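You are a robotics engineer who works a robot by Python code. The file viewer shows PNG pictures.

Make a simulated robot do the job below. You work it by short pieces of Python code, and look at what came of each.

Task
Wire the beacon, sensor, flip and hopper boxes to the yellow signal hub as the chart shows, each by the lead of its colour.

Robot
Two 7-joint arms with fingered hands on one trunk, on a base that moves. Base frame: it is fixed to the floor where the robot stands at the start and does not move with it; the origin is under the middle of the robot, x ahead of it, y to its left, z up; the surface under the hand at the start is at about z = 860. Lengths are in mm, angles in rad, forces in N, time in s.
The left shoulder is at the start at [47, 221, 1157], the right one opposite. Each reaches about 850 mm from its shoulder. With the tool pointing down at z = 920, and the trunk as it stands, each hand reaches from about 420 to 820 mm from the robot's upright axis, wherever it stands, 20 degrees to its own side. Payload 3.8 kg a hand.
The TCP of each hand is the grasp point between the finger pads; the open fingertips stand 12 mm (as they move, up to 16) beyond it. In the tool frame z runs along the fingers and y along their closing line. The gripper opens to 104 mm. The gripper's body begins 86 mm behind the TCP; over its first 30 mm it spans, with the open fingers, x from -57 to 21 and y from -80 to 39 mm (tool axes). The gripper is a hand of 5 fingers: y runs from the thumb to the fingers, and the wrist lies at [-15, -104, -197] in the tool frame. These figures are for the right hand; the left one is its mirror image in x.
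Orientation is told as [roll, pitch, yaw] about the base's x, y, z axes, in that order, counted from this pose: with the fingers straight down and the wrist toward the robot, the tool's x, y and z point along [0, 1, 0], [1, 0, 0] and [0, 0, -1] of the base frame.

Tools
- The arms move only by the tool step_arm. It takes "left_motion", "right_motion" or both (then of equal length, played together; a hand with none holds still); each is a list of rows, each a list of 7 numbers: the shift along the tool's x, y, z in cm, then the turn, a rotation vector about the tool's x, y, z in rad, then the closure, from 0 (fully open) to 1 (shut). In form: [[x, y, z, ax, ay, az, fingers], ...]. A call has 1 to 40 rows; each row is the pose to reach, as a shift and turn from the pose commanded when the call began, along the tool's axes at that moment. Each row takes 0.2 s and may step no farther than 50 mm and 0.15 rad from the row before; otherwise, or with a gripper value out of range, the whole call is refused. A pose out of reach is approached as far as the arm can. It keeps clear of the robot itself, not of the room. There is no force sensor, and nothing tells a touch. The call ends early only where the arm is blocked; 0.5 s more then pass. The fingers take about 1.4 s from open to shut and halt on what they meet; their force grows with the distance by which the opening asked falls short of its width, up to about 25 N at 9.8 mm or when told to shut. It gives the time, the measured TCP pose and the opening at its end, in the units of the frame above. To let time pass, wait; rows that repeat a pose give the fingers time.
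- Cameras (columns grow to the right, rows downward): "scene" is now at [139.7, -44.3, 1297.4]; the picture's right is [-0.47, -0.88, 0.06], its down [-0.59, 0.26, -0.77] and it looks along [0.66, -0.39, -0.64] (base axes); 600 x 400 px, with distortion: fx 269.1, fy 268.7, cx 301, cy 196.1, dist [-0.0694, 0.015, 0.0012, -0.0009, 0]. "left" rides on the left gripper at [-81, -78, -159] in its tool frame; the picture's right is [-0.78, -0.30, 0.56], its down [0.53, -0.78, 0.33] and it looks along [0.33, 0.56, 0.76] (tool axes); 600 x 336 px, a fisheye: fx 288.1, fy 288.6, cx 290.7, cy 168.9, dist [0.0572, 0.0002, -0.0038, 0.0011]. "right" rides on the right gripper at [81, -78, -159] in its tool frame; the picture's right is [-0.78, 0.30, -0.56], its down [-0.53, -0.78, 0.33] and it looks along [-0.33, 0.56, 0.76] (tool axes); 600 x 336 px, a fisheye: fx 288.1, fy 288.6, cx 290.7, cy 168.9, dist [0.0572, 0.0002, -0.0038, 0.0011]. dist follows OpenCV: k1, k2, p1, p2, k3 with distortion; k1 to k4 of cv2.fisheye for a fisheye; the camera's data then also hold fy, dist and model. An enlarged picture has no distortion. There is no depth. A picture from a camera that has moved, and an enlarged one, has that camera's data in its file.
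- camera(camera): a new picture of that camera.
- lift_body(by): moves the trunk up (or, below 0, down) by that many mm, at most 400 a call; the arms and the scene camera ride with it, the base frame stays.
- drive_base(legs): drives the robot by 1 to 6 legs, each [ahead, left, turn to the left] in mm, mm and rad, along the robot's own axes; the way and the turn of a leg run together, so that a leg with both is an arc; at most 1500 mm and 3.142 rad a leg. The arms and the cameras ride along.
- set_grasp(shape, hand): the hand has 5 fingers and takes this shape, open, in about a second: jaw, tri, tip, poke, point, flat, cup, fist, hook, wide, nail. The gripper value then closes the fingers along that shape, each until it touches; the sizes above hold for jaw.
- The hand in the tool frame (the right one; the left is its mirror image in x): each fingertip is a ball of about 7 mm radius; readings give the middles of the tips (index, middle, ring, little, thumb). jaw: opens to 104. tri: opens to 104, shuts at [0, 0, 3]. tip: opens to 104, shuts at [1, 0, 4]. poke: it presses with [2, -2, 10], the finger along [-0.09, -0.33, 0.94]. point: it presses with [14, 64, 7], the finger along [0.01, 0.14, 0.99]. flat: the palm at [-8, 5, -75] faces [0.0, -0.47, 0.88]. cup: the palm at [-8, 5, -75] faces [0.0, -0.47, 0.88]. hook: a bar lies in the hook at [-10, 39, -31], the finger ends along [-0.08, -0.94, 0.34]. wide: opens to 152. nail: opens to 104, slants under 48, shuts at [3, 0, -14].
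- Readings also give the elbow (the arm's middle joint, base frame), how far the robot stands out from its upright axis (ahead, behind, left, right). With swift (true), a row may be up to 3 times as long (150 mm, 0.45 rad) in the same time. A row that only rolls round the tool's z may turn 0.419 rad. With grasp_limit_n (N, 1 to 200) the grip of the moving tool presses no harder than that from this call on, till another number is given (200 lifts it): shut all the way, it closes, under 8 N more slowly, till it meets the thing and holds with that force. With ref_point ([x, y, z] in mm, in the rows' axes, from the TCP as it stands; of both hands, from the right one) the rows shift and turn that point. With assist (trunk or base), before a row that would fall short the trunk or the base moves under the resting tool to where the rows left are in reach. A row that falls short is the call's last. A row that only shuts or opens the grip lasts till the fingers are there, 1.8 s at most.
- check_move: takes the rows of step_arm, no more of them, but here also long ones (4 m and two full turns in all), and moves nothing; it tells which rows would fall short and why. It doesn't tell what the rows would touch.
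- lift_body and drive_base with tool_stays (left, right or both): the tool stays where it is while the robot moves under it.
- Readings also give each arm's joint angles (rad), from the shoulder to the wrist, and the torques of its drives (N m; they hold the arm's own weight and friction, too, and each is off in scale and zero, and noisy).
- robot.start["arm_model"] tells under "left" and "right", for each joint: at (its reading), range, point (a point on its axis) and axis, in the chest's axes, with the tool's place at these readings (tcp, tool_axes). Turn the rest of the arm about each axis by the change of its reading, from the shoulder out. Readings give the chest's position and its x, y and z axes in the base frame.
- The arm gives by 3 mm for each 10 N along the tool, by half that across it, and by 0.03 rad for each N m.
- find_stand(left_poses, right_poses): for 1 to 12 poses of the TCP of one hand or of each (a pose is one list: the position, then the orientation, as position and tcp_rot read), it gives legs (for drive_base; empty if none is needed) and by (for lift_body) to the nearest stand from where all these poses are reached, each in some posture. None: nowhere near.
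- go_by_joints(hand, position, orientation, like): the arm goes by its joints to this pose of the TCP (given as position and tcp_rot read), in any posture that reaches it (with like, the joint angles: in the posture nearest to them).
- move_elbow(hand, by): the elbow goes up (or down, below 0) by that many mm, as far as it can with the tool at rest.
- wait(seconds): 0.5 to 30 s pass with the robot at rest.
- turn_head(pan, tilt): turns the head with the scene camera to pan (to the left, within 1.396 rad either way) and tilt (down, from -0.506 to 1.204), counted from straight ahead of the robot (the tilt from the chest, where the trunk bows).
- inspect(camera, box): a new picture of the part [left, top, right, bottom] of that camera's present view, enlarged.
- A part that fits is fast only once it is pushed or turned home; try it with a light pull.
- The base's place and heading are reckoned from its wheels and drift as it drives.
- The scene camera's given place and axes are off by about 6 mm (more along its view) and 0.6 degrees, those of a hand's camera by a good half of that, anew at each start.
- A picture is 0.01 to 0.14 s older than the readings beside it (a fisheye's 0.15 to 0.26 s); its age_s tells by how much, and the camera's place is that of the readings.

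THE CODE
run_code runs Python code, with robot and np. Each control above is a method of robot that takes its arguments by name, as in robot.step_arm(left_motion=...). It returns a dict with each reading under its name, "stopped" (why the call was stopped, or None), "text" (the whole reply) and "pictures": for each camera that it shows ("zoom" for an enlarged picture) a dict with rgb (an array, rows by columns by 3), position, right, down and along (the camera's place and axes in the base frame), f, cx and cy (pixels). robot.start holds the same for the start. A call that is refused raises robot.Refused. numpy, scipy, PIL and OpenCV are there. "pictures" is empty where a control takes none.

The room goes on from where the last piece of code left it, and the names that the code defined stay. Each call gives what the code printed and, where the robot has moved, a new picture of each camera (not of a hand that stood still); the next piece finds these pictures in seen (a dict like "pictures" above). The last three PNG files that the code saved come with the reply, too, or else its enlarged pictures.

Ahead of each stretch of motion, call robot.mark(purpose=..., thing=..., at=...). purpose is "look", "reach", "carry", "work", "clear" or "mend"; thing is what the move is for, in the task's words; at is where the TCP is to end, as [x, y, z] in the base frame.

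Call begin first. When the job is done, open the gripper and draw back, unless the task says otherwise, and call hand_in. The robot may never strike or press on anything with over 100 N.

Request:
begin()

```text
The code runs in /workdir/runs/start0.
t: 0.0
left_position: [542.4, -15.5, 1145.6]
left_tcp_rot: [0.002, -0.001, 0.001]
left_width: 104.0
left_shape: jaw
left_fingertips: [[-5.6, 57.8, 3.3], [11.7, 59.1, 4.0], [28.4, 59.7, -0.4], [42.9, 56.8, -18.9], [0.3, -58.5, 1.8]]
left_joint angles: [1.511, 0.079, -0.766, 1.546, 0.595, -2.009, 0.866]
left_joint torques: [15.95, -1.44, 7.89, 1.14, -0.28, 0.28, 0.01]
left_elbow: [340.1, 225.7, 1122.5]
right_position: [339.4, -489.9, 1131.7]
right_tcp_rot: [0.0, 0.001, 0.002]
right_width: 103.4
right_shape: jaw
right_fingertips: [[6.5, 57.9, 3.1], [-10.9, 59.8, 4.7], [-28.8, 59.3, -0.3], [-42.7, 57.0, -18.9], [-0.5, -58.6, 2.6]]
right_joint angles: [0.211, 1.08, 0.935, 2.019, 1.307, -2.011, 0.044]
right_joint torques: [5.45, 12.91, 4.97, 2.74, -0.11, 0.92, 0.03]
right_elbow: [71.9, -490.2, 1043.3]
trunk travel left (down, up): [-234.0, 222.0]
robot x, y, heading: [1.0, -2.3, 0.004]
stands out: [619.0, 316.0, 294.0, 553.0]
chest position: [8.7, 1.0, 1162.7]
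chest axes: [[0.9915, 0.0, -0.1303], [0.0, 1.0, 0.0001], [0.1303, -0.0001, 0.9915]]
head pan, tilt: [-0.489, 0.576]
at 0 s; pictures: scene, right, left
```

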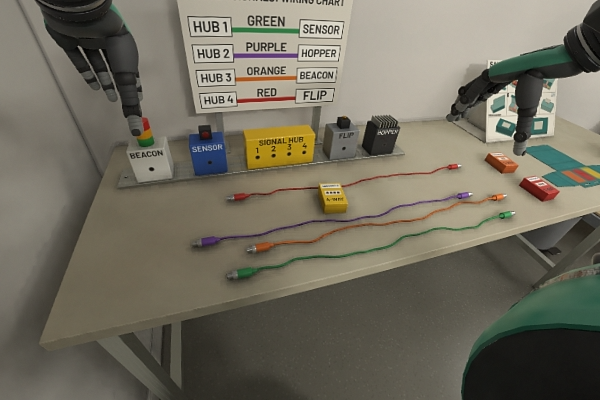

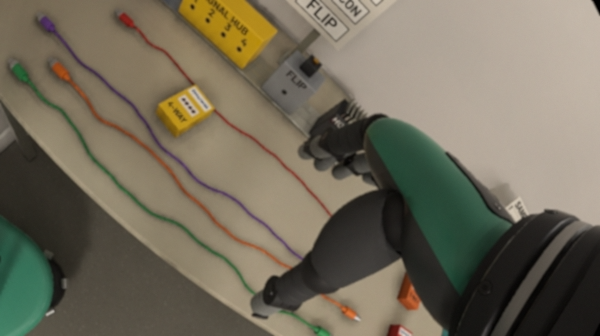

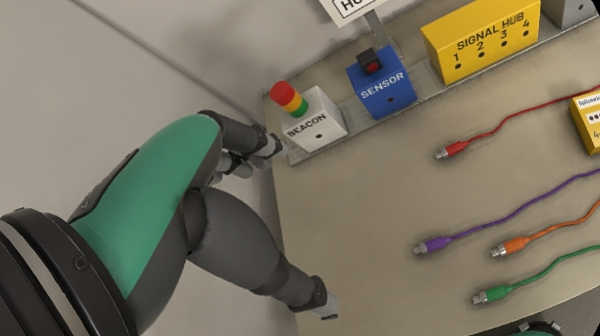

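```python
import numpy as np, cv2, json
from PIL import Image
print(robot.start.keys())
for k,v in robot.start['pictures'].items():
    print(k,{a:(b if a!='rgb' else b.shape) for a,b in v.items()})
print(robot.start['arm_model'])
r=robot.inspect(camera='scene',box=[160,0,370,140])
print(r['text'])
print({a:(b if a!='rgb' else b.shape) for a,b in r['pictures']['zoom'].items()})
r=robot.inspect(camera='scene',box=[110,100,290,220])
r=robot.inspect(camera='scene',box=[240,100,420,220])
```

```text
dict_keys(['stopped', 'text', 't', 'left_position', 'left_tcp_rot', 'left_width', 'left_shape', 'left_fingertips', 'left_joint angles', 'left_joint torques', 'left_elbow', 'right_position', 'right_tcp_rot', 'right_width', 'right_shape', 'right_fingertips', 'right_joint angles', 'right_joint torques', 'right_elbow', 'trunk travel left (down, up)', 'robot x, y, heading', 'stands out', 'chest position', 'chest axes', 'head pan, tilt', 'pictures', 'arm_model'])
scene {'position': array([ 139.7,  -44.3, 1297.4]), 'right': array([-0.4659, -0.8827,  0.0611]), 'down': array([-0.5865,  0.2564, -0.7683]), 'along': array([ 0.6625, -0.3938, -0.6372]), 'f': 269.1, 'cx': 301.0, 'cy': 196.1, 'fy': 268.7, 'dist': array([-0.0694,  0.015 ,  0.0012, -0.0009,  0.    ]), 'model': 'radial', 'age_s': 0.026, 'rgb': (400, 600, 3)}
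right {'position': array([ 261.9, -409.2, 1289.8]), 'right': array([ 0.2966, -0.7756,  0.5572]), 'down': array([-0.7767, -0.5354, -0.3319]), 'along': array([ 0.5557, -0.3343, -0.7612]), 'f': 288.1, 'cx': 290.7, 'cy': 168.9, 'fy': 288.6, 'dist': array([ 0.0572,  0.0002, -0.0038,  0.0011]), 'model': 'fisheye', 'age_s': 0.173, 'rgb': (336, 600, 3)}
left {'position': array([ 463.9,  -94.2, 1304.1]), 'right': array([-0.2973, -0.7762, -0.5559]), 'down': array([-0.7772,  0.535 , -0.3313]), 'along': array([ 0.5546,  0.3336, -0.7623]), 'f': 288.1, 'cx': 290.7, 'cy': 168.9, 'fy': 288.6, 'dist': array([ 0.0572,  0.0002, -0.0038,  0.0011]), 'model': 'fisheye', 'age_s': 0.181, 'rgb': (336, 600, 3)}
{'left': {'at': [1.51093, 0.07924, -0.76637, 1.54619, 0.59463, -2.00922, 0.86516], 'range': [[-1.15192, 2.96706], [-0.40143, 2.56563], [-2.56563, 2.56563], [0.03491, 2.51327], [-2.86234, 2.86234], [-2.00713, 2.00713], [-3.00197, 3.00197]], 'point': [[39.7, 152.2, 0.2], [39.7, 221.2, 0.2], [126.9, 228.2, -5.0], [333.2, 223.9, 4.0], [375.4, 154.4, 76.7], [402.6, 0.7, 236.0], [441.1, 0.8, 196.8]], 'axis': [[0.0, -1.0, 0.0001], [0.0595, 0.0001, 0.9982], [-0.9951, -0.0792, 0.0594], [0.0157, -0.7182, -0.6957], [-0.1221, 0.6892, -0.7142], [-0.543, -0.6488, -0.5332], [-0.7004, -0.0003, 0.7137]], 'slides': [False, False, False, False, False, False, False], 'tcp': [531.8, -14.2, 54.0], 'tool_axes': [[-0.0005, 1.0, 0.0], [0.9915, 0.0005, 0.1299], [0.1299, 0.0, -0.9915]]}, 'right': {'at': [0.21084, 1.07984, 0.93532, 2.01865, 1.3069, -2.0101, 0.04363], 'range': [[-1.15192, 2.96706], [-0.40143, 2.56563], [-2.56563, 2.56563], [0.03491, 2.51327], [-2.86234, 2.86234], [-2.00713, 2.00713], [-3.00197, 3.00197]], 'point': [[39.7, -151.9, 0.3], [39.7, -221.0, 0.3], [48.4, -298.2, -40.1], [81.3, -489.7, -110.1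], [125.8, -513.9, -13.6], [203.1, -505.0, 195.4], [241.7, -504.9, 156.2]], 'axis': [[0.0, -1.0, 0.0001], [-0.9778, 0.0, -0.2095], [0.0987, -0.8819, -0.4609], [-0.8966, -0.2798, 0.3433], [0.3464, 0.04, 0.9372], [0.0325, -0.999, 0.0306], [0.7012, 0.001, -0.713]], 'slides': [False, False, False, False, False, False, False], 'tcp': [332.4, -489.8, 13.6], 'tool_axes': [[-0.0014, 1.0, 0.0001], [0.9914, 0.0014, 0.1309], [0.1309, 0.0002, -0.9914]]}}
2.62 times; it has an f, cx and cy of its own
{'position': array([ 139.7,  -44.3, 1297.4]), 'right': array([-0.4659, -0.8827,  0.0611]), 'down': array([-0.5865,  0.2564, -0.7683]), 'along': array([ 0.6625, -0.3938, -0.6372]), 'f': 706.1, 'cx': 400.0, 'cy': 543.8, 'age_s': 0.026, 'rgb': (396, 600, 3)}
at 0 s; pictures: 002_zoom.png, 003_zoom.png, 004_zoom.png
```

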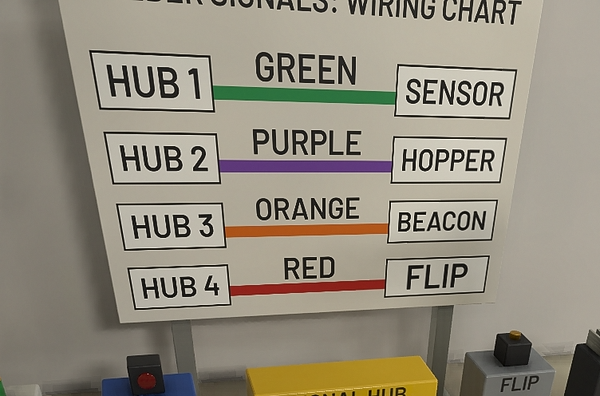

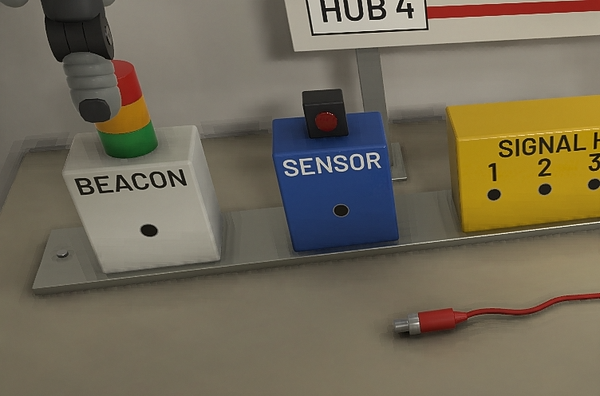

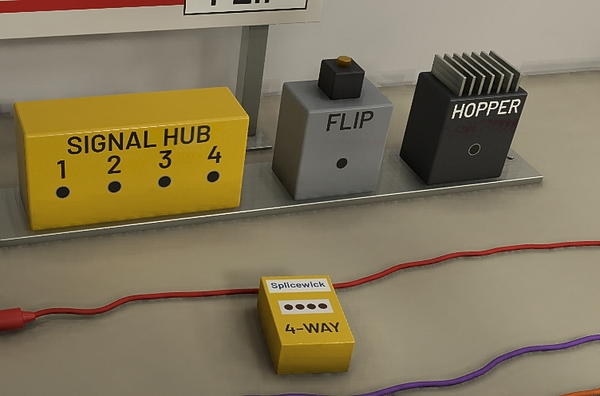

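```python
Z={}
Z['pl']=robot.inspect(camera='scene',box=[180,185,300,290])['pictures']['zoom']
Z['pr']=robot.inspect(camera='scene',box=[430,150,530,230])['pictures']['zoom']
Z['ll']=robot.inspect(camera='left',box=[400,200,550,320])['pictures']['zoom']
```

```text
at 0 s; pictures: 005_zoom.png, 006_zoom.png, 007_zoom.png
```

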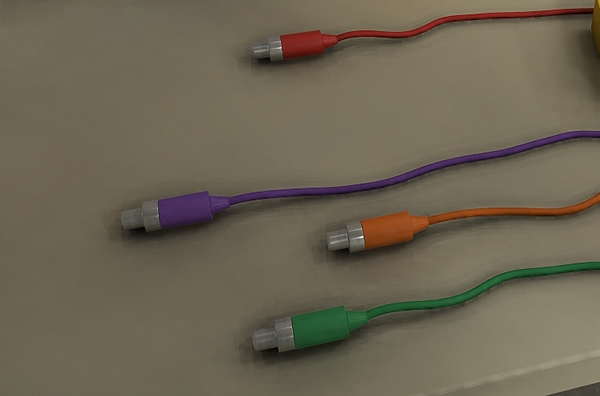

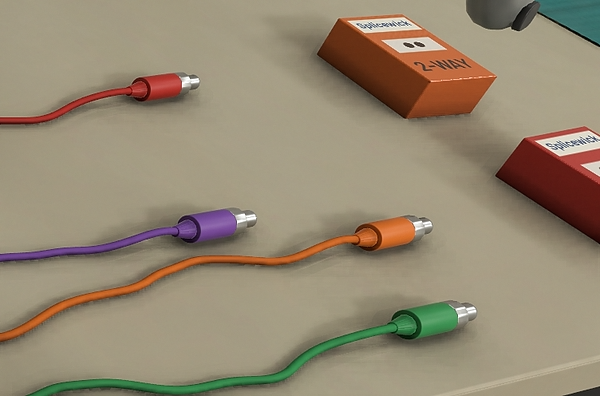

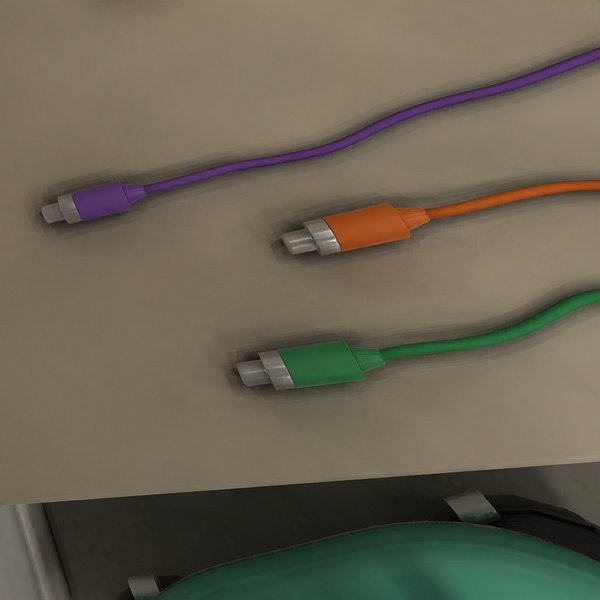

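```python
def ray(c,u,v):
    fy=c.get('fy',c['f'])
    if 'dist' in c and c.get('model')=='fisheye':
        K=np.array([[c['f'],0,c['cx']],[0,fy,c['cy']],[0,0,1.]])
        xd=(u-c['cx'])/c['f']; yd=(v-c['cy'])/fy
        td=np.hypot(xd,yd); th=td; k=c['dist']
        for _ in range(30):
            f=th*(1+k[0]*th**2+k[1]*th**4+k[2]*th**6+k[3]*th**8)-td
            df=1+3*k[0]*th**2+5*k[1]*th**4+7*k[2]*th**6+9*k[3]*th**8
            th-=f/df
        s=np.sin(th)/max(td,1e-9)
        d=xd*s*c['right']+yd*s*c['down']+np.cos(th)*c['along']
    elif 'dist' in c:
        K=np.array([[c['f'],0,c['cx']],[0,fy,c['cy']],[0,0,1.]])
        p=cv2.undistortPointsIter(np.array([[[u,v]]],float),K,np.array(c['dist'],float),None,None,(cv2.TERM_CRITERIA_COUNT|cv2.TERM_CRITERIA_EPS,50,1e-9))[0,0]
        d=p[0]*c['right']+p[1]*c['down']+c['along']
    else:
        d=(u-c['cx'])/c['f']*c['right']+(v-c['cy'])/fy*c['down']+c['along']
    return np.array(c['position'],float), d/np.linalg.norm(d)
def proj(c,P):
    P=np.array(P,float)-c['position']
    x,y,z=P@c['right'],P@c['down'],P@c['along']
    fy=c.get('fy',c['f'])
    if 'dist' in c and c.get('model')=='fisheye':
        r=np.hypot(x,y); th=np.arctan2(r,z);k=c['dist']
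        td=th*(1+k[0]*th**2+k[1]*th**4+k[2]*th**6+k[3]*th**8)
        return np.array([c['cx']+c['f']*td*x/r,c['cy']+fy*td*y/r])
    x/=z;y/=z
    if 'dist' in c:
        k1,k2,p1,p2,k3=c['dist'];r2=x*x+y*y
        rad=1+k1*r2+k2*r2*r2+k3*r2**3
        x,y=x*rad+2*p1*x*y+p2*(r2+2*x*x), y*rad+p1*(r2+2*y*y)+2*p2*x*y
    return np.array([c['cx']+c['f']*x,c['cy']+fy*y])
def onz(c,u,v,z):
    o,d=ray(c,u,v); return o+d*(z-o[2])/d[2]
def tri(*obs):
    A=np.zeros((3,3));b=np.zeros(3);R=[]
    for c,u,v in obs:
        o,d=ray(c,u,v);M=np.eye(3)-np.outer(d,d);A+=M;b+=M@o;R.append((o,M))
    P=np.linalg.solve(A,b)
    return P,[round(float(np.linalg.norm(M@(P-o))),1) for o,M in R]
np.set_printoptions(precision=1,suppress=True,linewidth=160)
S0=robot.start['pictures']
def zoom(cam,box):
    return robot.inspect(camera=cam,box=[int(b) for b in box])['pictures']['zoom']
def save(c,name,scale=1):
    im=Image.fromarray(c['rgb'].astype(np.uint8))
    if scale!=1: im=im.resize((int(im.width*scale),int(im.height*scale)),Image.LANCZOS)
    im.save(name)
Z['s_hub']=zoom('scene',[235,115,335,182])
Z['l_hub']=zoom('left',[420,0,560,90])
Z['r_hub']=zoom('right',[170,0,330,110])
for k in ['s_hub','l_hub','r_hub']: print({a:(b if a!='rgb' else b.shape) for a,b in Z[k].items()})
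```

```text
{'position': array([ 139.7,  -44.3, 1297.4]), 'right': array([-0.5, -0.9,  0.1]), 'down': array([-0.6,  0.3, -0.8]), 'along': array([ 0.7, -0.4, -0.6]), 'f': 1566.6, 'cx': 394.3, 'cy': 477.9, 'age_s': 0.026, 'rgb': (396, 600, 3)}
{'position': array([ 463.9,  -94.2, 1304.1]), 'right': array([-0.3, -0.8, -0.6]), 'down': array([-0.8,  0.5, -0.3]), 'along': array([ 0.6,  0.3, -0.8]), 'f': 623.5, 'cx': -303.2, 'cy': 674.9, 'age_s': 0.181, 'rgb': (600, 600, 3)}
{'position': array([ 261.9, -409.2, 1289.8]), 'right': array([ 0.3, -0.8,  0.6]), 'down': array([-0.8, -0.5, -0.3]), 'along': array([ 0.6, -0.3, -0.8]), 'f': 933.9, 'cx': 457.9, 'cy': 716.6, 'age_s': 0.173, 'rgb': (600, 600, 3)}
at 0 s; pictures: 008_zoom.png, 009_zoom.png, 010_zoom.png
```

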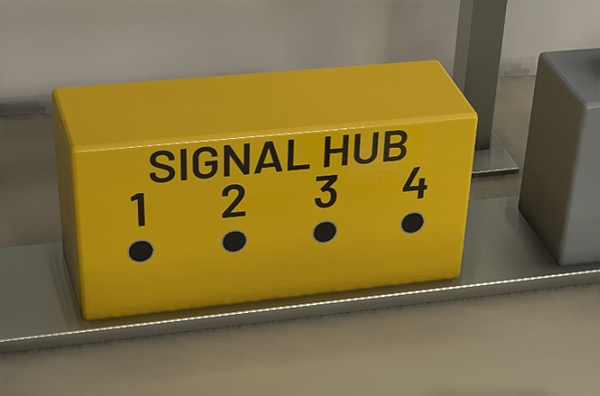

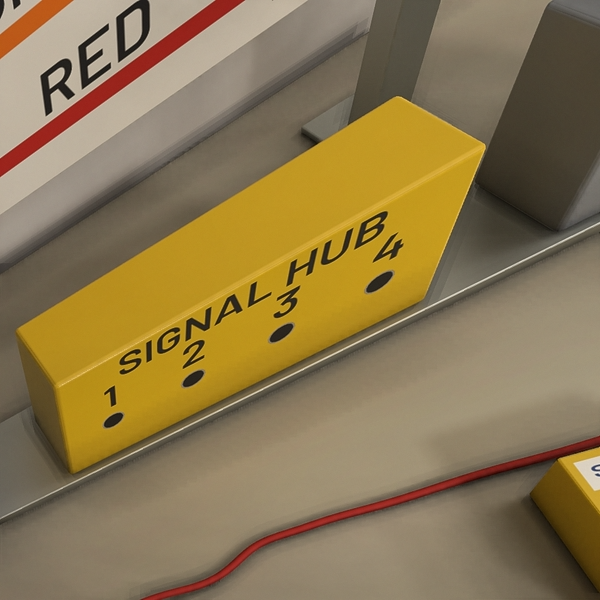

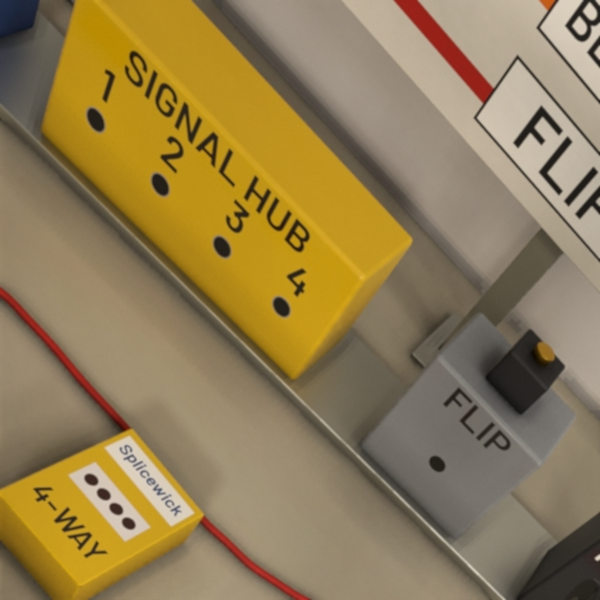

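```python
from scipy import ndimage as ndi
def blob(c,u,v,R=22,show=False):
    im=c['rgb'].astype(float).sum(2)
    u0,v0=int(round(u)),int(round(v))
    x0,y0=max(u0-R,0),max(v0-R,0)
    w=im[y0:v0+R+1,x0:u0+R+1]
    w=ndi.gaussian_filter(w,0.8)
    cval=w[v0-y0-1:v0-y0+2,u0-x0-1:u0-x0+2].mean(); bg=np.median(np.r_[w[0],w[-1],w[:,0],w[:,-1]])
    m=w<(cval+0.4*(bg-cval))
    lab,n=ndi.label(m); L=lab[v0-y0,u0-x0]
    yy,xx=np.nonzero(lab==L)
    return (c,xx.mean()+x0,yy.mean()+y0)
hs=[(141,251),(234,241),(324,231),(412,222)]
hl=[(113,420),(192,378),(281,332),(380,282)]
hr=[(96,120),(160,184),(222,246),(281,307)]
HUB=[]
for a,b,c in zip(hs,hl,hr):
    o=[blob(Z['s_hub'],*a),blob(Z['l_hub'],*b),blob(Z['r_hub'],*c)]
    print([np.array(x[1:]) for x in o])
    P,e=tri(*o);print(P,e, '| sl',tri(o[0],o[1]),'| lr',tri(o[1],o[2]),'| sr',tri(o[0],o[2]))
    HUB.append(P)
Z['s_bs']=zoom('scene',[125,115,235,188])
Z['l_bs']=zoom('left',[290,60,420,170])
Z['s_fh']=zoom('scene',[315,105,415,172])
```

```text
[array([140.3, 250.7]), array([112.9, 419.7]), array([ 95.3, 119.6])]
[ 732.  -253.6  908.7] [3.2, 0.9, 2.4] | sl (array([ 726.3, -250.3,  915.8]), [0.8, 0.8]) | lr (array([ 732. , -254.5,  906.5]), [0.6, 0.6]) | sr (array([ 734.4, -253.3,  907.2]), [2.7, 2.7])
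[array([233.8, 241. ]), array([192.6, 378.3]), array([159.7, 184.3])]
[ 724.3 -296.9  908.7] [2.8, 0.8, 2.2] | sl (array([ 719.5, -293.4,  915. ]), [0.8, 0.8]) | lr (array([ 724.1, -297.8,  907. ]), [0.7, 0.7]) | sr (array([ 726.6, -296.7,  907.3]), [2.4, 2.4])
[array([324.4, 231.5]), array([280.9, 332.5]), array([221.6, 246.6])]
[ 716.6 -340.1  908.8] [2.6, 0.8, 2.1] | sl (array([ 712.7, -336.7,  914.2]), [0.8, 0.8]) | lr (array([ 716.2, -341.1,  907.5]), [0.8, 0.8]) | sr (array([ 718.6, -340.1,  907.3]), [2.2, 2.2])
[array([412. , 222.4]), array([379. , 281.6]), array([280.9, 306.5])]
[ 708.7 -383.3  909. ] [2.3, 0.9, 2.0] | sl (array([ 705.8, -380.1,  913.5]), [0.9, 0.9]) | lr (array([ 708.3, -384.2,  908. ]), [1.0, 1.0]) | sr (array([ 710.7, -383.4,  907.4]), [2.0, 2.0])
at 0 s; pictures: 011_zoom.png, 012_zoom.png, 013_zoom.png
```

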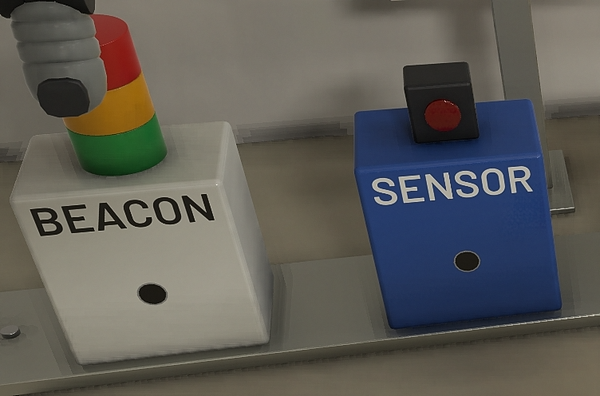

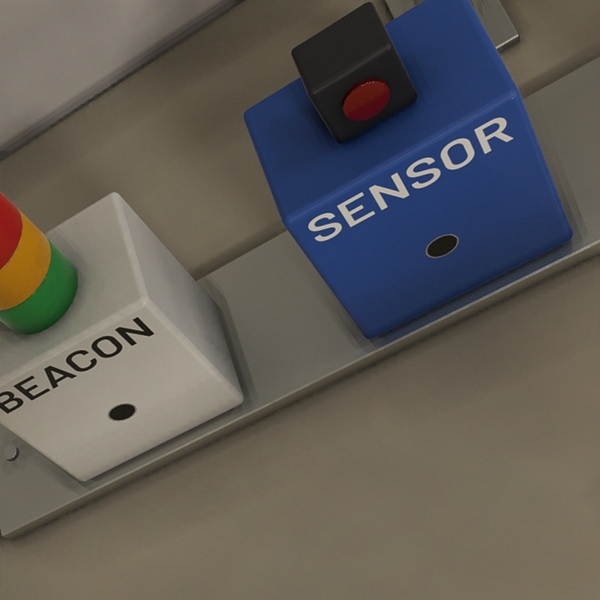

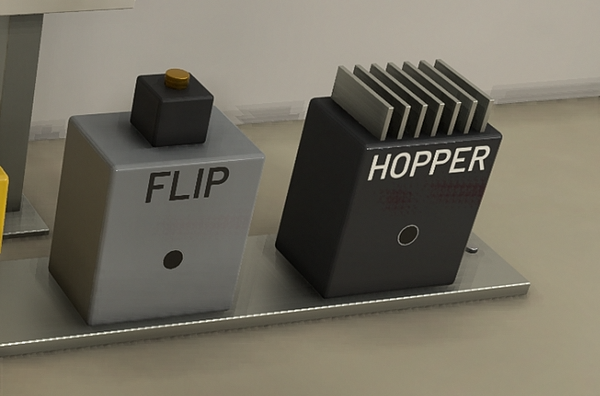

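```python
OB={}
OB['beacon']=[blob(Z['s_bs'],152,293),blob(Z['l_bs'],122,412)]
OB['sensor']=[blob(Z['s_bs'],467,261),blob(Z['l_bs'],442,245)]
OB['flip']=[blob(Z['s_fh'],173,259),blob(Z['r_hub'],437,464)]
for k,o in OB.items(): print(k,tri(*o), onz(*o[0],908.5), onz(*o[1],908))
print('hopper',onz(Z['s_fh'],408,235,908.5))
Z['s_pl']=zoom('scene',[185,225,285,291])
Z['l_pl']=zoom('left',[405,215,535,320])
Z['r_pl']=zoom('right',[0,0,150,110])
```

```text
beacon (array([767.3,   4.8, 919.7]), [2.2, 2.2]) [787.4   8.5 908.5] [775.6   5.5 908. ]
sensor (array([ 744.9, -129.7,  918.3]), [1.3, 1.3]) [ 760.8 -130.6  908.5] [ 752.2 -132.   908. ]
flip (array([ 688.2, -505.1,  907.6]), [1.3, 1.3]) [ 689.1 -504.8  908.5] [ 685.9 -505.1  908. ]
hopper [ 662.6 -641.3  908.5]
at 0 s; pictures: 014_zoom.png, 015_zoom.png, 016_zoom.png
```

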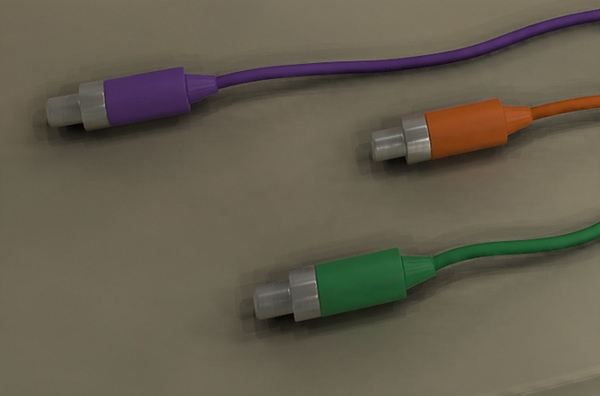

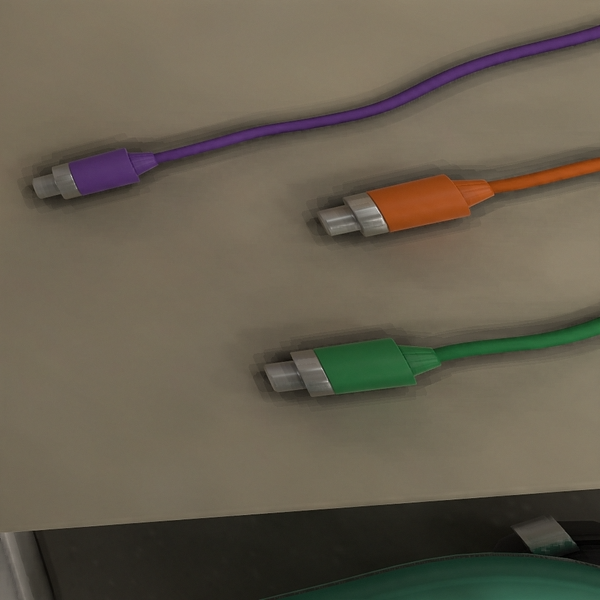

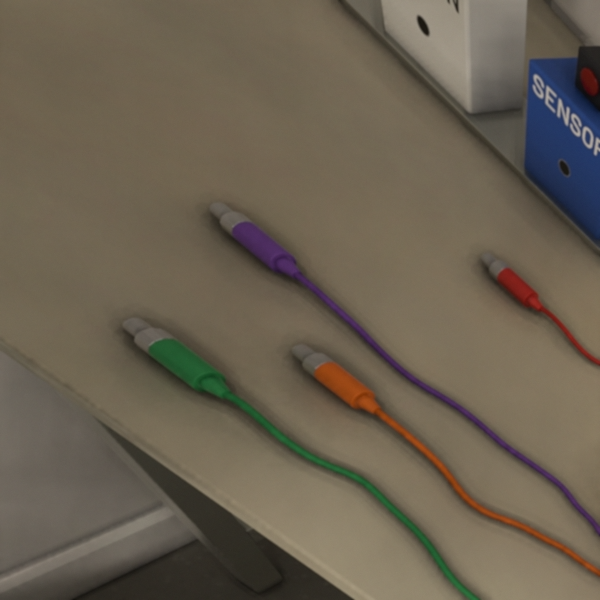

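```python
Z['s_pr']=zoom('scene',[430,155,530,225])
Z['r_pr']=zoom('right',[270,250,430,336])
Z['l_top']=zoom('left',[250,0,450,170])
```

```text
at 0 s; pictures: 017_zoom.png, 018_zoom.png, 019_zoom.png
```

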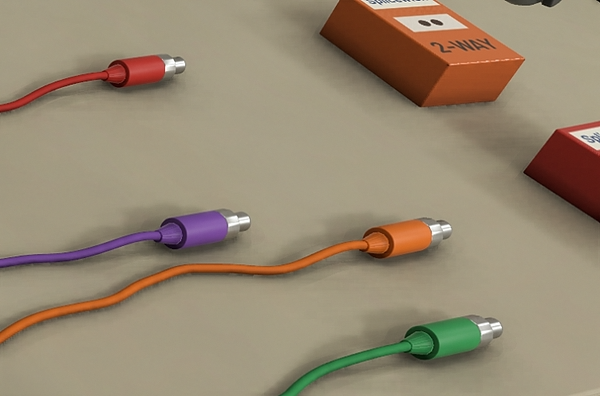

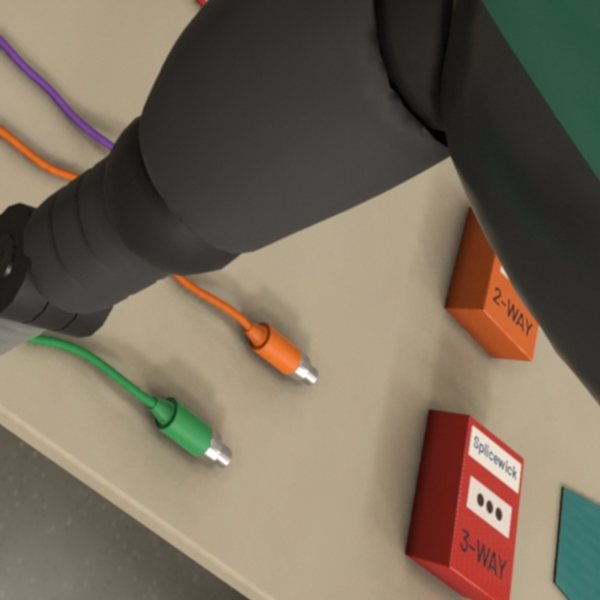

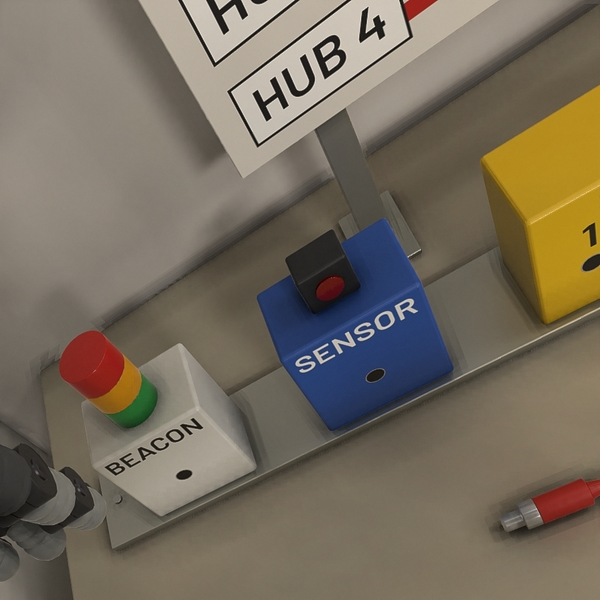

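```python
save(S0['scene'],'a_scene.png',2); save(S0['left'],'a_left.png',2); save(S0['right'],'a_right.png',2)
```

```text
at 0 s; pictures: a_scene.png, a_left.png, a_right.png
```

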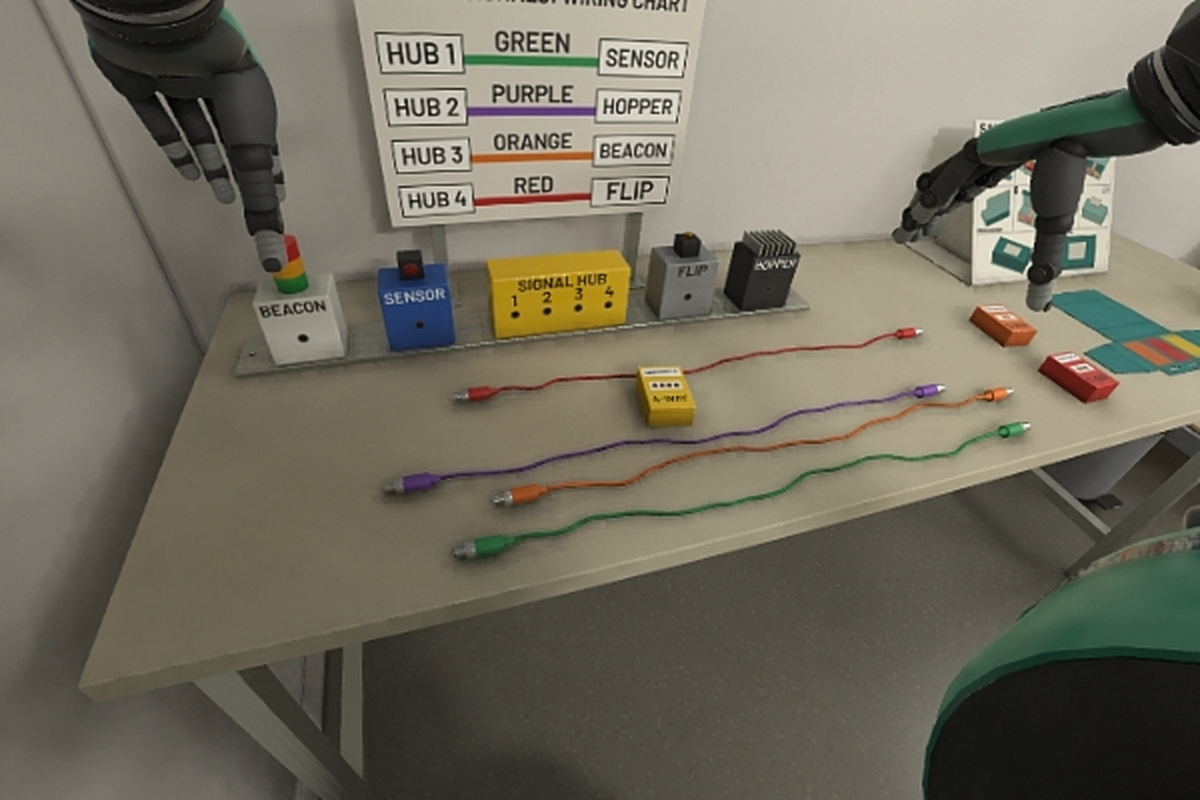

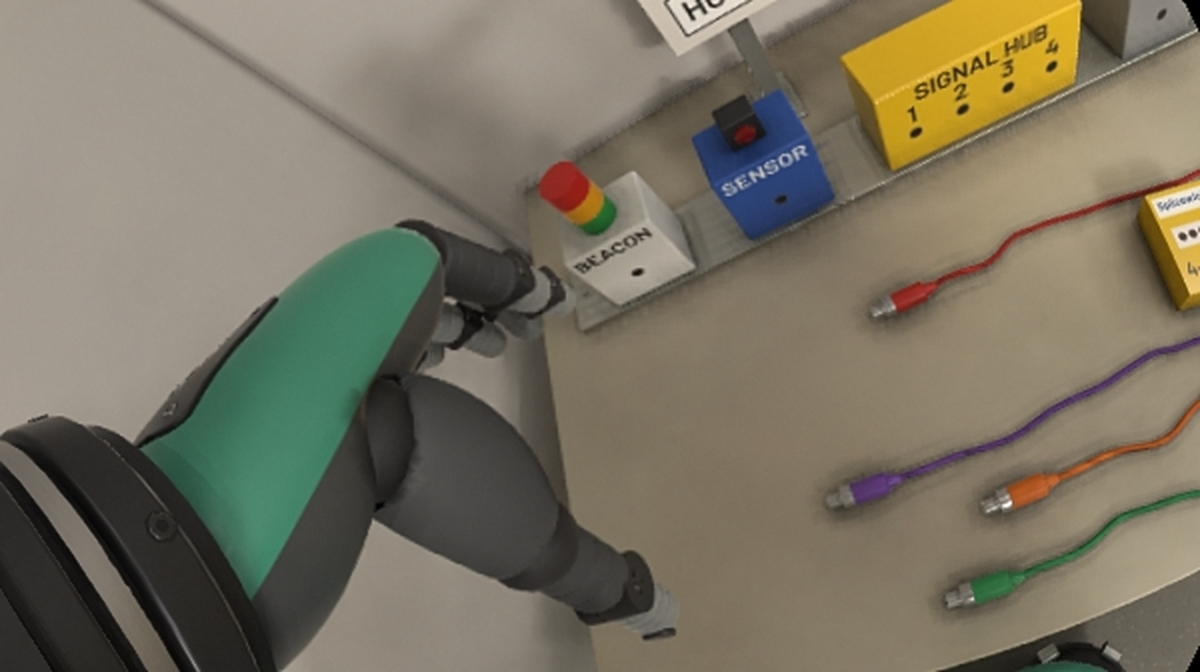

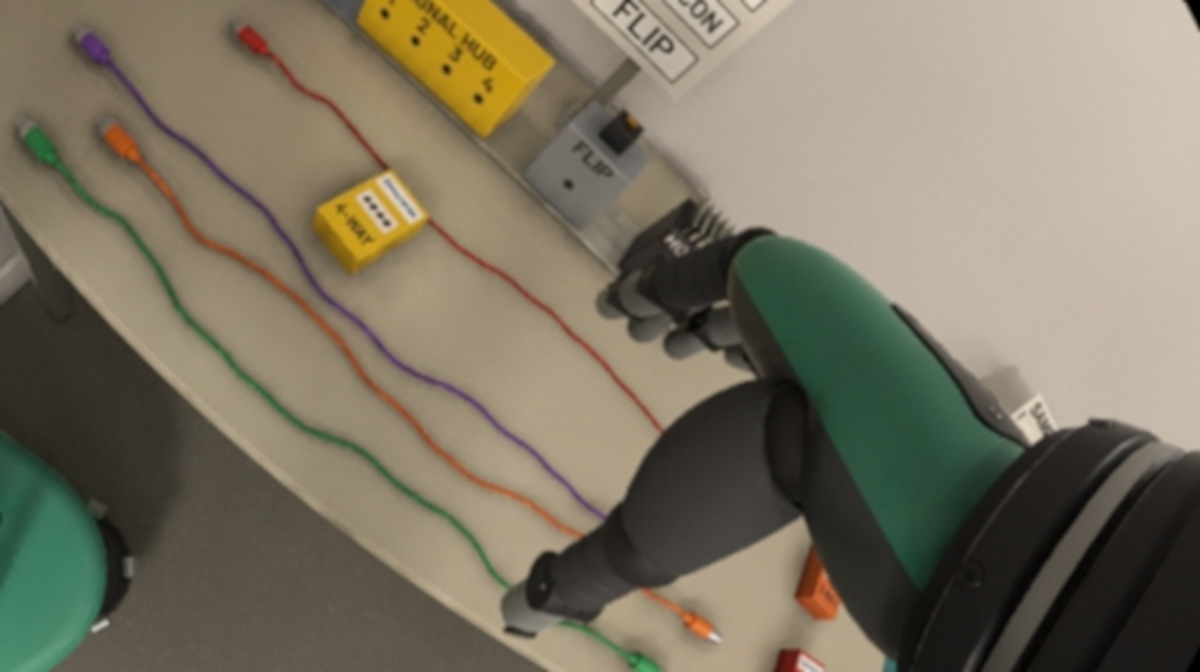

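```python
from scipy.spatial.transform import Rotation as Rot
from scipy.optimize import least_squares
CAL={k:np.zeros(6) for k in ['scene','left','right']}
def corr(c,cam,p=None):
    p=CAL[cam] if p is None else p
    R=np.c_[c['right'],c['down'],c['along']]
    U,_,Vt=np.linalg.svd(R);R=U@Vt
    R2=R@Rot.from_rotvec(p[3:]).as_matrix()
    d=dict(c);d['position']=c['position']+R@p[:3];d['right'],d['down'],d['along']=R2.T
    return d
OBS=[]  # (pid,cam,c,u,v,sigma_px)
def add(pid,cam,o,s=1.0): OBS.append((pid,cam,o[0],o[1],o[2],s))
for i,(a,b,c) in enumerate(zip(hs,hl,hr)):
    add('h%d'%(i+1),'scene',blob(Z['s_hub'],*a),0.7);add('h%d'%(i+1),'left',blob(Z['l_hub'],*b),0.7);add('h%d'%(i+1),'right',blob(Z['r_hub'],*c),0.7)
for k in ['beacon','sensor']:
    add(k,'scene',OB[k][0],0.7);add(k,'left',OB[k][1],0.7)
add('beacon','right',blob(Z['r_pl'],423,26,R=16),0.7); add('sensor','right',(Z['r_pl'],564.5,168),1)
add('flip','scene',OB['flip'][0],.7);add('flip','right',OB['flip'][1],.7);add('flip','left',(S0['left'],580.5,7),0.7)
add('hopper','scene',(Z['s_fh'],408,235),0.7)
def colmask(c,col):
    hsv=cv2.cvtColor(c['rgb'].astype(np.uint8),cv2.COLOR_RGB2HSV).astype(int);H,S,V=hsv[...,0],hsv[...,1],hsv[...,2]
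    if col=='red': return ((H<6)|(H>172))&(S>130)&(V>40)
    if col=='orange': return (H>=6)&(H<17)&(S>150)&(V>60)
    if col=='green': return (H>50)&(H<82)&(S>100)&(V>30)
    if col=='purple': return (H>125)&(H<155)&(S>80)&(V>30)
def bodyc(c,col,u,v,R=70):
    m=colmask(c,col); m=ndi.binary_closing(m,iterations=2); m=ndi.binary_fill_holes(m)
    dt=ndi.distance_transform_edt(m)
    yy,xx=np.mgrid[:m.shape[0],:m.shape[1]]
    near=np.hypot(xx-u,yy-v)<R
    r=dt[near].max()*0.72
    core=(dt>r)&near
    op=ndi.distance_transform_edt(~core)<=r
    return (c,xx[op].mean(),yy[op].mean())
for col,s,l,r in [('purple',(148,96),(103,173),(262,246)),('orange',(468,129),(420,203),(343,384)),('green',(360,282),(365,367),(182,364))]:
    for cam,z,p in [('scene','s_pl',s),('left','l_pl',l),('right','r_pl',r)]:
        o=bodyc(Z[z],col,*p);print(col,cam,np.array(o[1:]),p);add(col+'L',cam,o,2)
for cam,z,p in [('scene','pl',(303,45)),('left','l_top',(565,500)),('right','r_pl',(517,287))]:
    o=bodyc(Z[z],'red',*p);print('red',cam,np.array(o[1:]),p);add('redL',cam,o,2.5)
for col,s,r in [('orange',(398,240),(275,350)),('green',(445,338),(183,428))]:
    for cam,z,p in [('scene','s_pr',s),('right','r_pr',r)]:
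        o=bodyc(Z[z],col,*p);print(col,cam,np.array(o[1:]),p);add(col+'R',cam,o,2)
for col,s in [('red',(137,72)),('purple',(195,230))]:
    o=bodyc(Z['s_pr'],col,*s);add(col+'R','scene',o,2)
SOCK=['beacon','sensor','h1','h2','h3','h4','flip','hopper']
def bundle(verbose=True):
    ids=sorted({o[0] for o in OBS})
    x0=[np.zeros(18)]
    for p in ids:
        os_=[(o[2],o[3],o[4]) for o in OBS if o[0]==p]
        x0.append(tri(*os_)[0] if len(os_)>1 else onz(*os_[0],908 if p in SOCK else 869))
    x0=np.r_[np.concatenate(x0),[724,-0.178,908,869]]
    cams=['scene','left','right']
    def res(x):
        r=[]
        cp={k:x[6*i:6*i+6]*np.array([1,1,1,1e-3,1e-3,1e-3]) for i,k in enumerate(cams)}
        P={p:x[18+3*i:21+3*i] for i,p in enumerate(ids)}
        cache={}
        for pid,cam,c,u,v,s in OBS:
            if id(c) not in cache: cache[id(c)]=corr(c,cam,cp[cam])
            r+=list((proj(cache[id(c)],P[pid])-[u,v])/s)
        r+=list(x[0:6]/np.array([3,3,5,6,6,6]))+list(x[6:12]/np.array([2,2,3,3.5,3.5,3.5]))+list(x[12:18]/np.array([2,2,3,3.5,3.5,3.5]))
        d0,yaw,zs,zp=x[-4:];n=np.array([np.cos(yaw),np.sin(yaw),0])
        for p in ids:
            if p in SOCK: r+=[((P[p]-[d0,-297,0])@n)/(0.2 if p[0]=='h' and p!='hopper' else 1.0),(P[p][2]-zs)/0.3]
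            elif p[-1] in 'LR': r.append((P[p][2]-zp)/0.5)
        return np.array(r)
    s=least_squares(res,x0,loss='soft_l1')
    x=s.x
    for i,k in enumerate(cams): CAL[k]=x[6*i:6*i+6]*np.array([1,1,1,1e-3,1e-3,1e-3])
    P={p:x[18+3*i:21+3*i] for i,p in enumerate(ids)}
    if verbose:
        print('cal',x[:18].reshape(3,6),'row',x[-4],round(x[-3],4),x[-2:], 'rms',np.sqrt(np.mean(s.fun**2)))
        for p in ids: print(p,P[p])
    return P,x[-4:]
PT,row=bundle()
```

```text
purple scene [150.  95.] (148, 96)
purple left [106.9 170.6] (103, 173)
purple right [264.1 247.7] (262, 246)
orange scene [469.9 127.2] (468, 129)
orange left [424.  201.8] (420, 203)
orange right [345.  386.2] (343, 384)
green scene [363.8 280.1] (360, 282)
green left [370.1 365.3] (365, 367)
green right [188. 366.] (182, 364)
red scene [303.8  43.8] (303, 45)
red left [566.2 499.4] (565, 500)
red right [517.7 287.6] (517, 287)
orange scene [396.7 238.3] (398, 240)
orange right [273.6 347.5] (275, 350)
green scene [442.1 337.9] (445, 338)
green right [182.4 425.6] (183, 428)
cal [[  1.   -1.6   2.   -5.9   1.3 -11.8]
 [ -0.4  -0.1   2.2   0.3  -2.2   2.2]
 [ -0.4   0.7  -1.6   1.7   1.4  -0.3]] row 725.7158646556709 -0.1716 [905.7 869.8] rms 0.3119858725184929
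beacon [778.4   7.6 905.7]
flip [ 689.6 -505.6  905.7]
greenL [ 427.1 -113.7  869.8]
greenR [ 310.2 -764.9  869.7]
h1 [ 733.4 -252.9  905.7]
h2 [ 725.9 -296.3  905.7]
h3 [ 718.3 -339.8  905.7]
h4 [ 710.7 -383.3  905.8]
hopper [ 665.5 -643.9  905.7]
orangeL [ 470.  -165.5  869.8]
orangeR [ 364.6 -817.9  869.8]
purpleL [527.6 -71.3 869.8]
purpleR [ 411.6 -722.4  869.8]
redL [ 635.8 -170.7  869.8]
redR [ 523.8 -822.3  869.8]
sensor [ 754.5 -130.4  905.7]
at 0 s; pictures: none, as the robot has not moved
```

```python
YAW=-0.1716
N=np.array([np.cos(YAW),np.sin(YAW),0]);T=np.array([-np.sin(YAW),np.cos(YAW),0]);UP=np.array([0,0,1.])
O=np.array([725.7,-297,0])
def toW(P): P=np.array(P,float)-O; return np.array([P@N,P@T,P[2]])
def frW(w): return O+w[0]*N+w[1]*T+w[2]*UP
def projv(c,P):
    P=P-c['position'];x,y,z=P@c['right'],P@c['down'],P@c['along'];fy=c.get('fy',c['f'])
    if c.get('model')=='fisheye':
        r=np.hypot(x,y)+1e-9; th=np.arctan2(r,z);k=c['dist']
        td=th*(1+k[0]*th**2+k[1]*th**4+k[2]*th**6+k[3]*th**8)
        return c['cx']+c['f']*td*x/r,c['cy']+fy*td*y/r
    bad=z<1;z=np.where(bad,1,z);x=x/z;y=y/z
    if 'dist' in c:
        k1,k2,p1,p2,k3=c['dist'];r2=x*x+y*y;rad=1+k1*r2+k2*r2*r2+k3*r2**3
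        x,y=x*rad+2*p1*x*y+p2*(r2+2*x*x), y*rad+p1*(r2+2*y*y)+2*p2*x*y
    return np.where(bad,-1e4,c['cx']+c['f']*x),c['cy']+fy*y
def topview(c,cam,name,z=863,n0=-520,n1=200,t0=-800,t1=520,sc=1.0):
    c=corr(c,cam)
    nn,tt=np.meshgrid(np.arange(n1,n0,-1/sc),np.arange(t1,t0,-1/sc),indexing='ij')
    P=O+nn[...,None]*N+tt[...,None]*T+z*UP
    u,v=projv(c,P)
    im=cv2.remap(c['rgb'].astype(np.uint8),u.astype(np.float32),v.astype(np.float32),cv2.INTER_CUBIC)
    for n in range(int(np.ceil(n0/100))*100,n1,100):
        y=int((n1-n)*sc);cv2.line(im,(0,y),(im.shape[1],y),(200,200,255),1);cv2.putText(im,str(n),(2,y-2),0,0.45,(255,255,0),1)
    for t in range(int(np.ceil(t0/100))*100,t1,100):
        x=int((t1-t)*sc);cv2.line(im,(x,0),(x,im.shape[0]),(200,200,255),1);cv2.putText(im,str(t),(x+2,12),0,0.45,(255,255,0),1)
    Image.fromarray(im).save(name)
topview(S0['scene'],'scene','top.png')
for p in PT: print(p,toW(PT[p]))
cs,cl,cr=corr(S0['scene'],'scene'),corr(S0['left'],'left'),corr(S0['right'],'right')
def t2(*o):
    P,e=tri(*[(c,u/2-.25,v/2-.25) for c,u,v in o]);return toW(P),e
print('chart LL',t2((cs,391,226),(cl,679,56)),'chart LR',t2((cs,669,208),(cr,676,99)))
print('beacon top',t2((cs,283,241),(cl,562,180)))
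print('hub top front L',t2((cs,491,279),(cl,876,104)),'hub top back R',t2((cs,619,250),(cr,554,62)))
print('carton',t2((cs,637,367),(cr,391,169)),t2((cs,680,366),(cr,430,216)),t2((cs,645,413),(cr,315,209)),t2((cs,696,410),(cr,353,259)))
print('robot',toW([1,-2,0]))
```

```text
beacon [ -0.1 309.1 905.7]
flip [   0.1 -211.7  905.7]
greenL [-325.5  129.6  869.8]
greenR [-329.5 -531.9  869.7]
h1 [  0.   44.8 905.7]
h2 [  0.    0.7 905.7]
h3 [  0.  -43.4 905.7]
h4 [  0.  -87.6 905.8]
hopper [  -0.1 -352.1  905.7]
orangeL [-274.4   85.9  869.8]
orangeR [-266.8 -574.9  869.8]
purpleL [-233.7  188.5  869.8]
purpleR [-236.8 -472.8  869.8]
redL [-110.1  109.1  869.8]
redR [-109.3 -552.   869.8]
sensor [ -0.  169.1 905.7]
chart LL (array([123.3, 188.4, 990.3]), [1.4, 1.4]) chart LR (array([ 141.3, -229.4,  984.4]), [1.7, 1.7])
beacon top (array([  26.7,  304.3, 1022.1]), [0.2, 0.2])
hub top front L (array([ -6.3,  74.4, 966.6]), [0.7, 0.7]) hub top back R (array([  51.3, -115.3,  964. ]), [0.1, 0.1])
carton (array([-125.5,  -85.7,  889.7]), [0.4, 0.4]) (array([-136. , -140.1,  891.2]), [0.4, 0.4]) (array([-200.9,  -68.8,  881.2]), [0.6, 0.6]) (array([-218.6, -123.1,  892.2]), [1.0, 1.0])
robot [-764.4  166.9    0. ]
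at 0 s; pictures: top.png
```

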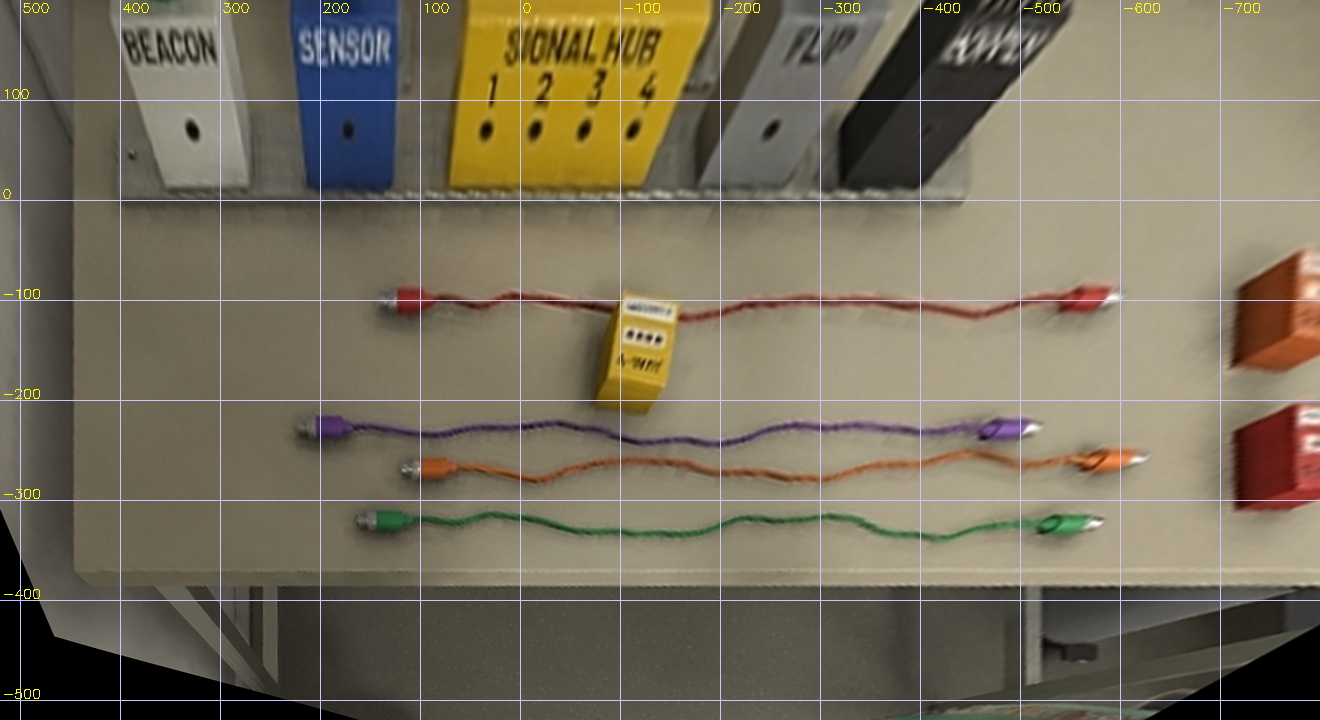

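```python
AM=robot.start['arm_model']
R0=np.array([[0,1,0],[1,0,0],[0,0,-1.]]).T
def Rof(rpy): return Rot.from_euler('xyz',rpy).as_matrix()@R0
def rpyof(R): return Rot.from_matrix(R@R0.T).as_euler('xyz')
def rodr(a,t):
    K=np.array([[0,-a[2],a[1]],[a[2],0,-a[0]],[-a[1],a[0],0]]);return np.eye(3)+np.sin(t)*K+(1-np.cos(t))*K@K
for h in AM:
    m=AM[h];m['A']=np.array(m['axis']);m['A']/=np.linalg.norm(m['A'],axis=1)[:,None];m['P']=np.array(m['point']);m['q0']=np.array(m['at']);m['rng']=np.array(m['range'])
def fk(h,q):
    m=AM[h];R=np.eye(3);p=np.zeros(3);pts=[];axs=[]
    for i in range(7):
        pts.append(R@m['P'][i]+p);axs.append(R@m['A'][i])
        Ri=rodr(m['A'][i],q[i]-m['q0'][i]);p=p+R@(m['P'][i]-Ri@m['P'][i]);R=R@Ri
    return R@np.array(m['tcp'])+p,R@np.array(m['tool_axes']).T,np.array(pts),np.array(axs)
def ik(h,p,R,q,it=80,center=0.05):
    q=np.array(q,float);rng=AM[h]['rng'];mid=rng.mean(1);half=(rng[:,1]-rng[:,0])/2
    for k in range(it):
        pp,RR,pts,axs=fk(h,q)
        e=np.r_[(p-pp)/300,Rot.from_matrix(R@RR.T).as_rotvec()]
        J=np.r_[np.cross(axs,pp-pts).T/300,axs.T]
        Ji=J.T@np.linalg.inv(J@J.T+1e-3*np.eye(6))
        g=-((q-mid)/half)**5*center*(1 if k<it-8 else 0)*4
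        dq=Ji@e+(np.eye(7)-Ji@J)@g
        s=np.abs(dq).max()
        if s>0.3:dq*=0.3/s
        q=np.clip(q+dq,rng[:,0],rng[:,1])
    pp,RR,pts,axs=fk(h,q)
    ok=np.linalg.norm(p-pp)<1 and np.linalg.norm(Rot.from_matrix(R@RR.T).as_rotvec())<0.01
    return q,ok,float(np.min(np.minimum(q-rng[:,0],rng[:,1]-q))),pts
CH_R=np.array(robot.start['chest axes']).T;CH_P=np.array(robot.start['chest position'])
def chest(bn,bt,hd,dz=0):
    Rz=Rot.from_euler('z',YAW+hd).as_matrix()
    return frW([bn,bt,0])+Rz@(CH_P+[0,0,dz]),Rz@CH_R
seeds={'left':[[0.8,0.6,-0.6,1.3,0,-1.4,0],[0.8,1.0,-1.2,1.3,1,-1.4,1.5],[0.8,1.0,-1.2,1.3,1,-1.4,-1.5]],'right':[]}
print(AM['left']['q0'],AM['right']['q0'])
def best(h,w,yaw,base,n=6,R=None):
    cp,cR=chest(*base);p=cR.T@(frW(w)-cp);R=cR.T@(Rof([0,0,YAW+yaw]) if R is None else R)
    rs=np.random.RandomState(0);b=None
    for k in range(n):
        q0=AM[h]['q0']+(rs.randn(7)*[.4,.4,.5,.3,.8,.3,1.5] if k else 0)
        q,ok,mg,pts=ik(h,p,R,np.clip(q0,*AM[h]['rng'].T),it=50)
        if ok and (b is None or mg>b[1]): b=(q,mg,toW(cp+cR@pts[3]))
    return b
np.set_printoptions(precision=2,suppress=True,linewidth=170)
SW={k:toW(PT[k]) for k in PT}
import time;t0=time.time()
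for base in [(-620,100,0,0),(-620,-150,0,0),(-620,-400,0,0)]:
    print('BASE',base)
    for h,yaw,names in [('right',-np.pi/2,SOCK),('left',np.pi/2,SOCK),('right',0,['redL','purpleL','orangeL','greenL']),('left',np.pi,['redL','purpleL','orangeL','greenL']),('left',0,['redR','purpleR','orangeR','greenR']),('right',np.pi,['redR','purpleR','orangeR','greenR'])]:
        out=[]
        for k in names:
            w=SW[k]-([23,0,0] if k in SOCK else 0)*np.ones(3)
            b=best(h,w,yaw,base,n=3);out.append('%s:%s'%(k,'--' if b is None else '%.2f'%b[1]))
        print(h,round(yaw,2),' '.join(out))
print(time.time()-t0)
```

```text
[ 1.5  0.1 -0.8  1.5  0.6 -2.   0.9] [ 0.2  1.1  0.9  2.   1.3 -2.   0. ]
BASE (-620, 100, 0, 0)
right -1.57 beacon:-- sensor:-- h1:0.00 h2:0.01 h3:0.10 h4:0.11 flip:0.08 hopper:0.16
left 1.57 beacon:0.18 sensor:0.13 h1:-- h2:-- h3:-- h4:-- flip:-- hopper:--
right 0 redL:0.44 purpleL:0.20 orangeL:0.13 greenL:0.14
left 3.14 redL:0.03 purpleL:0.26 orangeL:0.33 greenL:0.38
left 0 redR:-- purpleR:-- orangeR:-- greenR:--
right 3.14 redR:-- purpleR:-- orangeR:-- greenR:--
BASE (-620, -150, 0, 0)
right -1.57 beacon:-- sensor:-- h1:-- h2:-- h3:-- h4:-- flip:0.00 hopper:0.11
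left 1.57 beacon:0.26 sensor:0.18 h1:0.18 h2:0.17 h3:0.15 h4:0.13 flip:-- hopper:--
right 0 redL:-- purpleL:-- orangeL:0.09 greenL:--
left 3.14 redL:0.05 purpleL:0.09 orangeL:0.19 greenL:0.14
left 0 redR:-- purpleR:-- orangeR:-- greenR:--
right 3.14 redR:-- purpleR:0.10 orangeR:0.02 greenR:0.05
BASE (-620, -400, 0, 0)
right -1.57 beacon:-- sensor:-- h1:-- h2:-- h3:-- h4:-- flip:-- hopper:--
left 1.57 beacon:-- sensor:0.41 h1:0.24 h2:0.21 h3:0.19 h4:0.18 flip:0.18 hopper:0.12
right 0 redL:-- purpleL:-- orangeL:-- greenL:--
left 3.14 redL:-- purpleL:-- orangeL:0.00 greenL:--
left 0 redR:0.37 purpleR:0.39 orangeR:0.27 greenR:0.29
right 3.14 redR:0.07 purpleR:0.27 orangeR:0.24 greenR:0.32
10.051470279693604
at 0 s; pictures: none, as the robot has not moved
```

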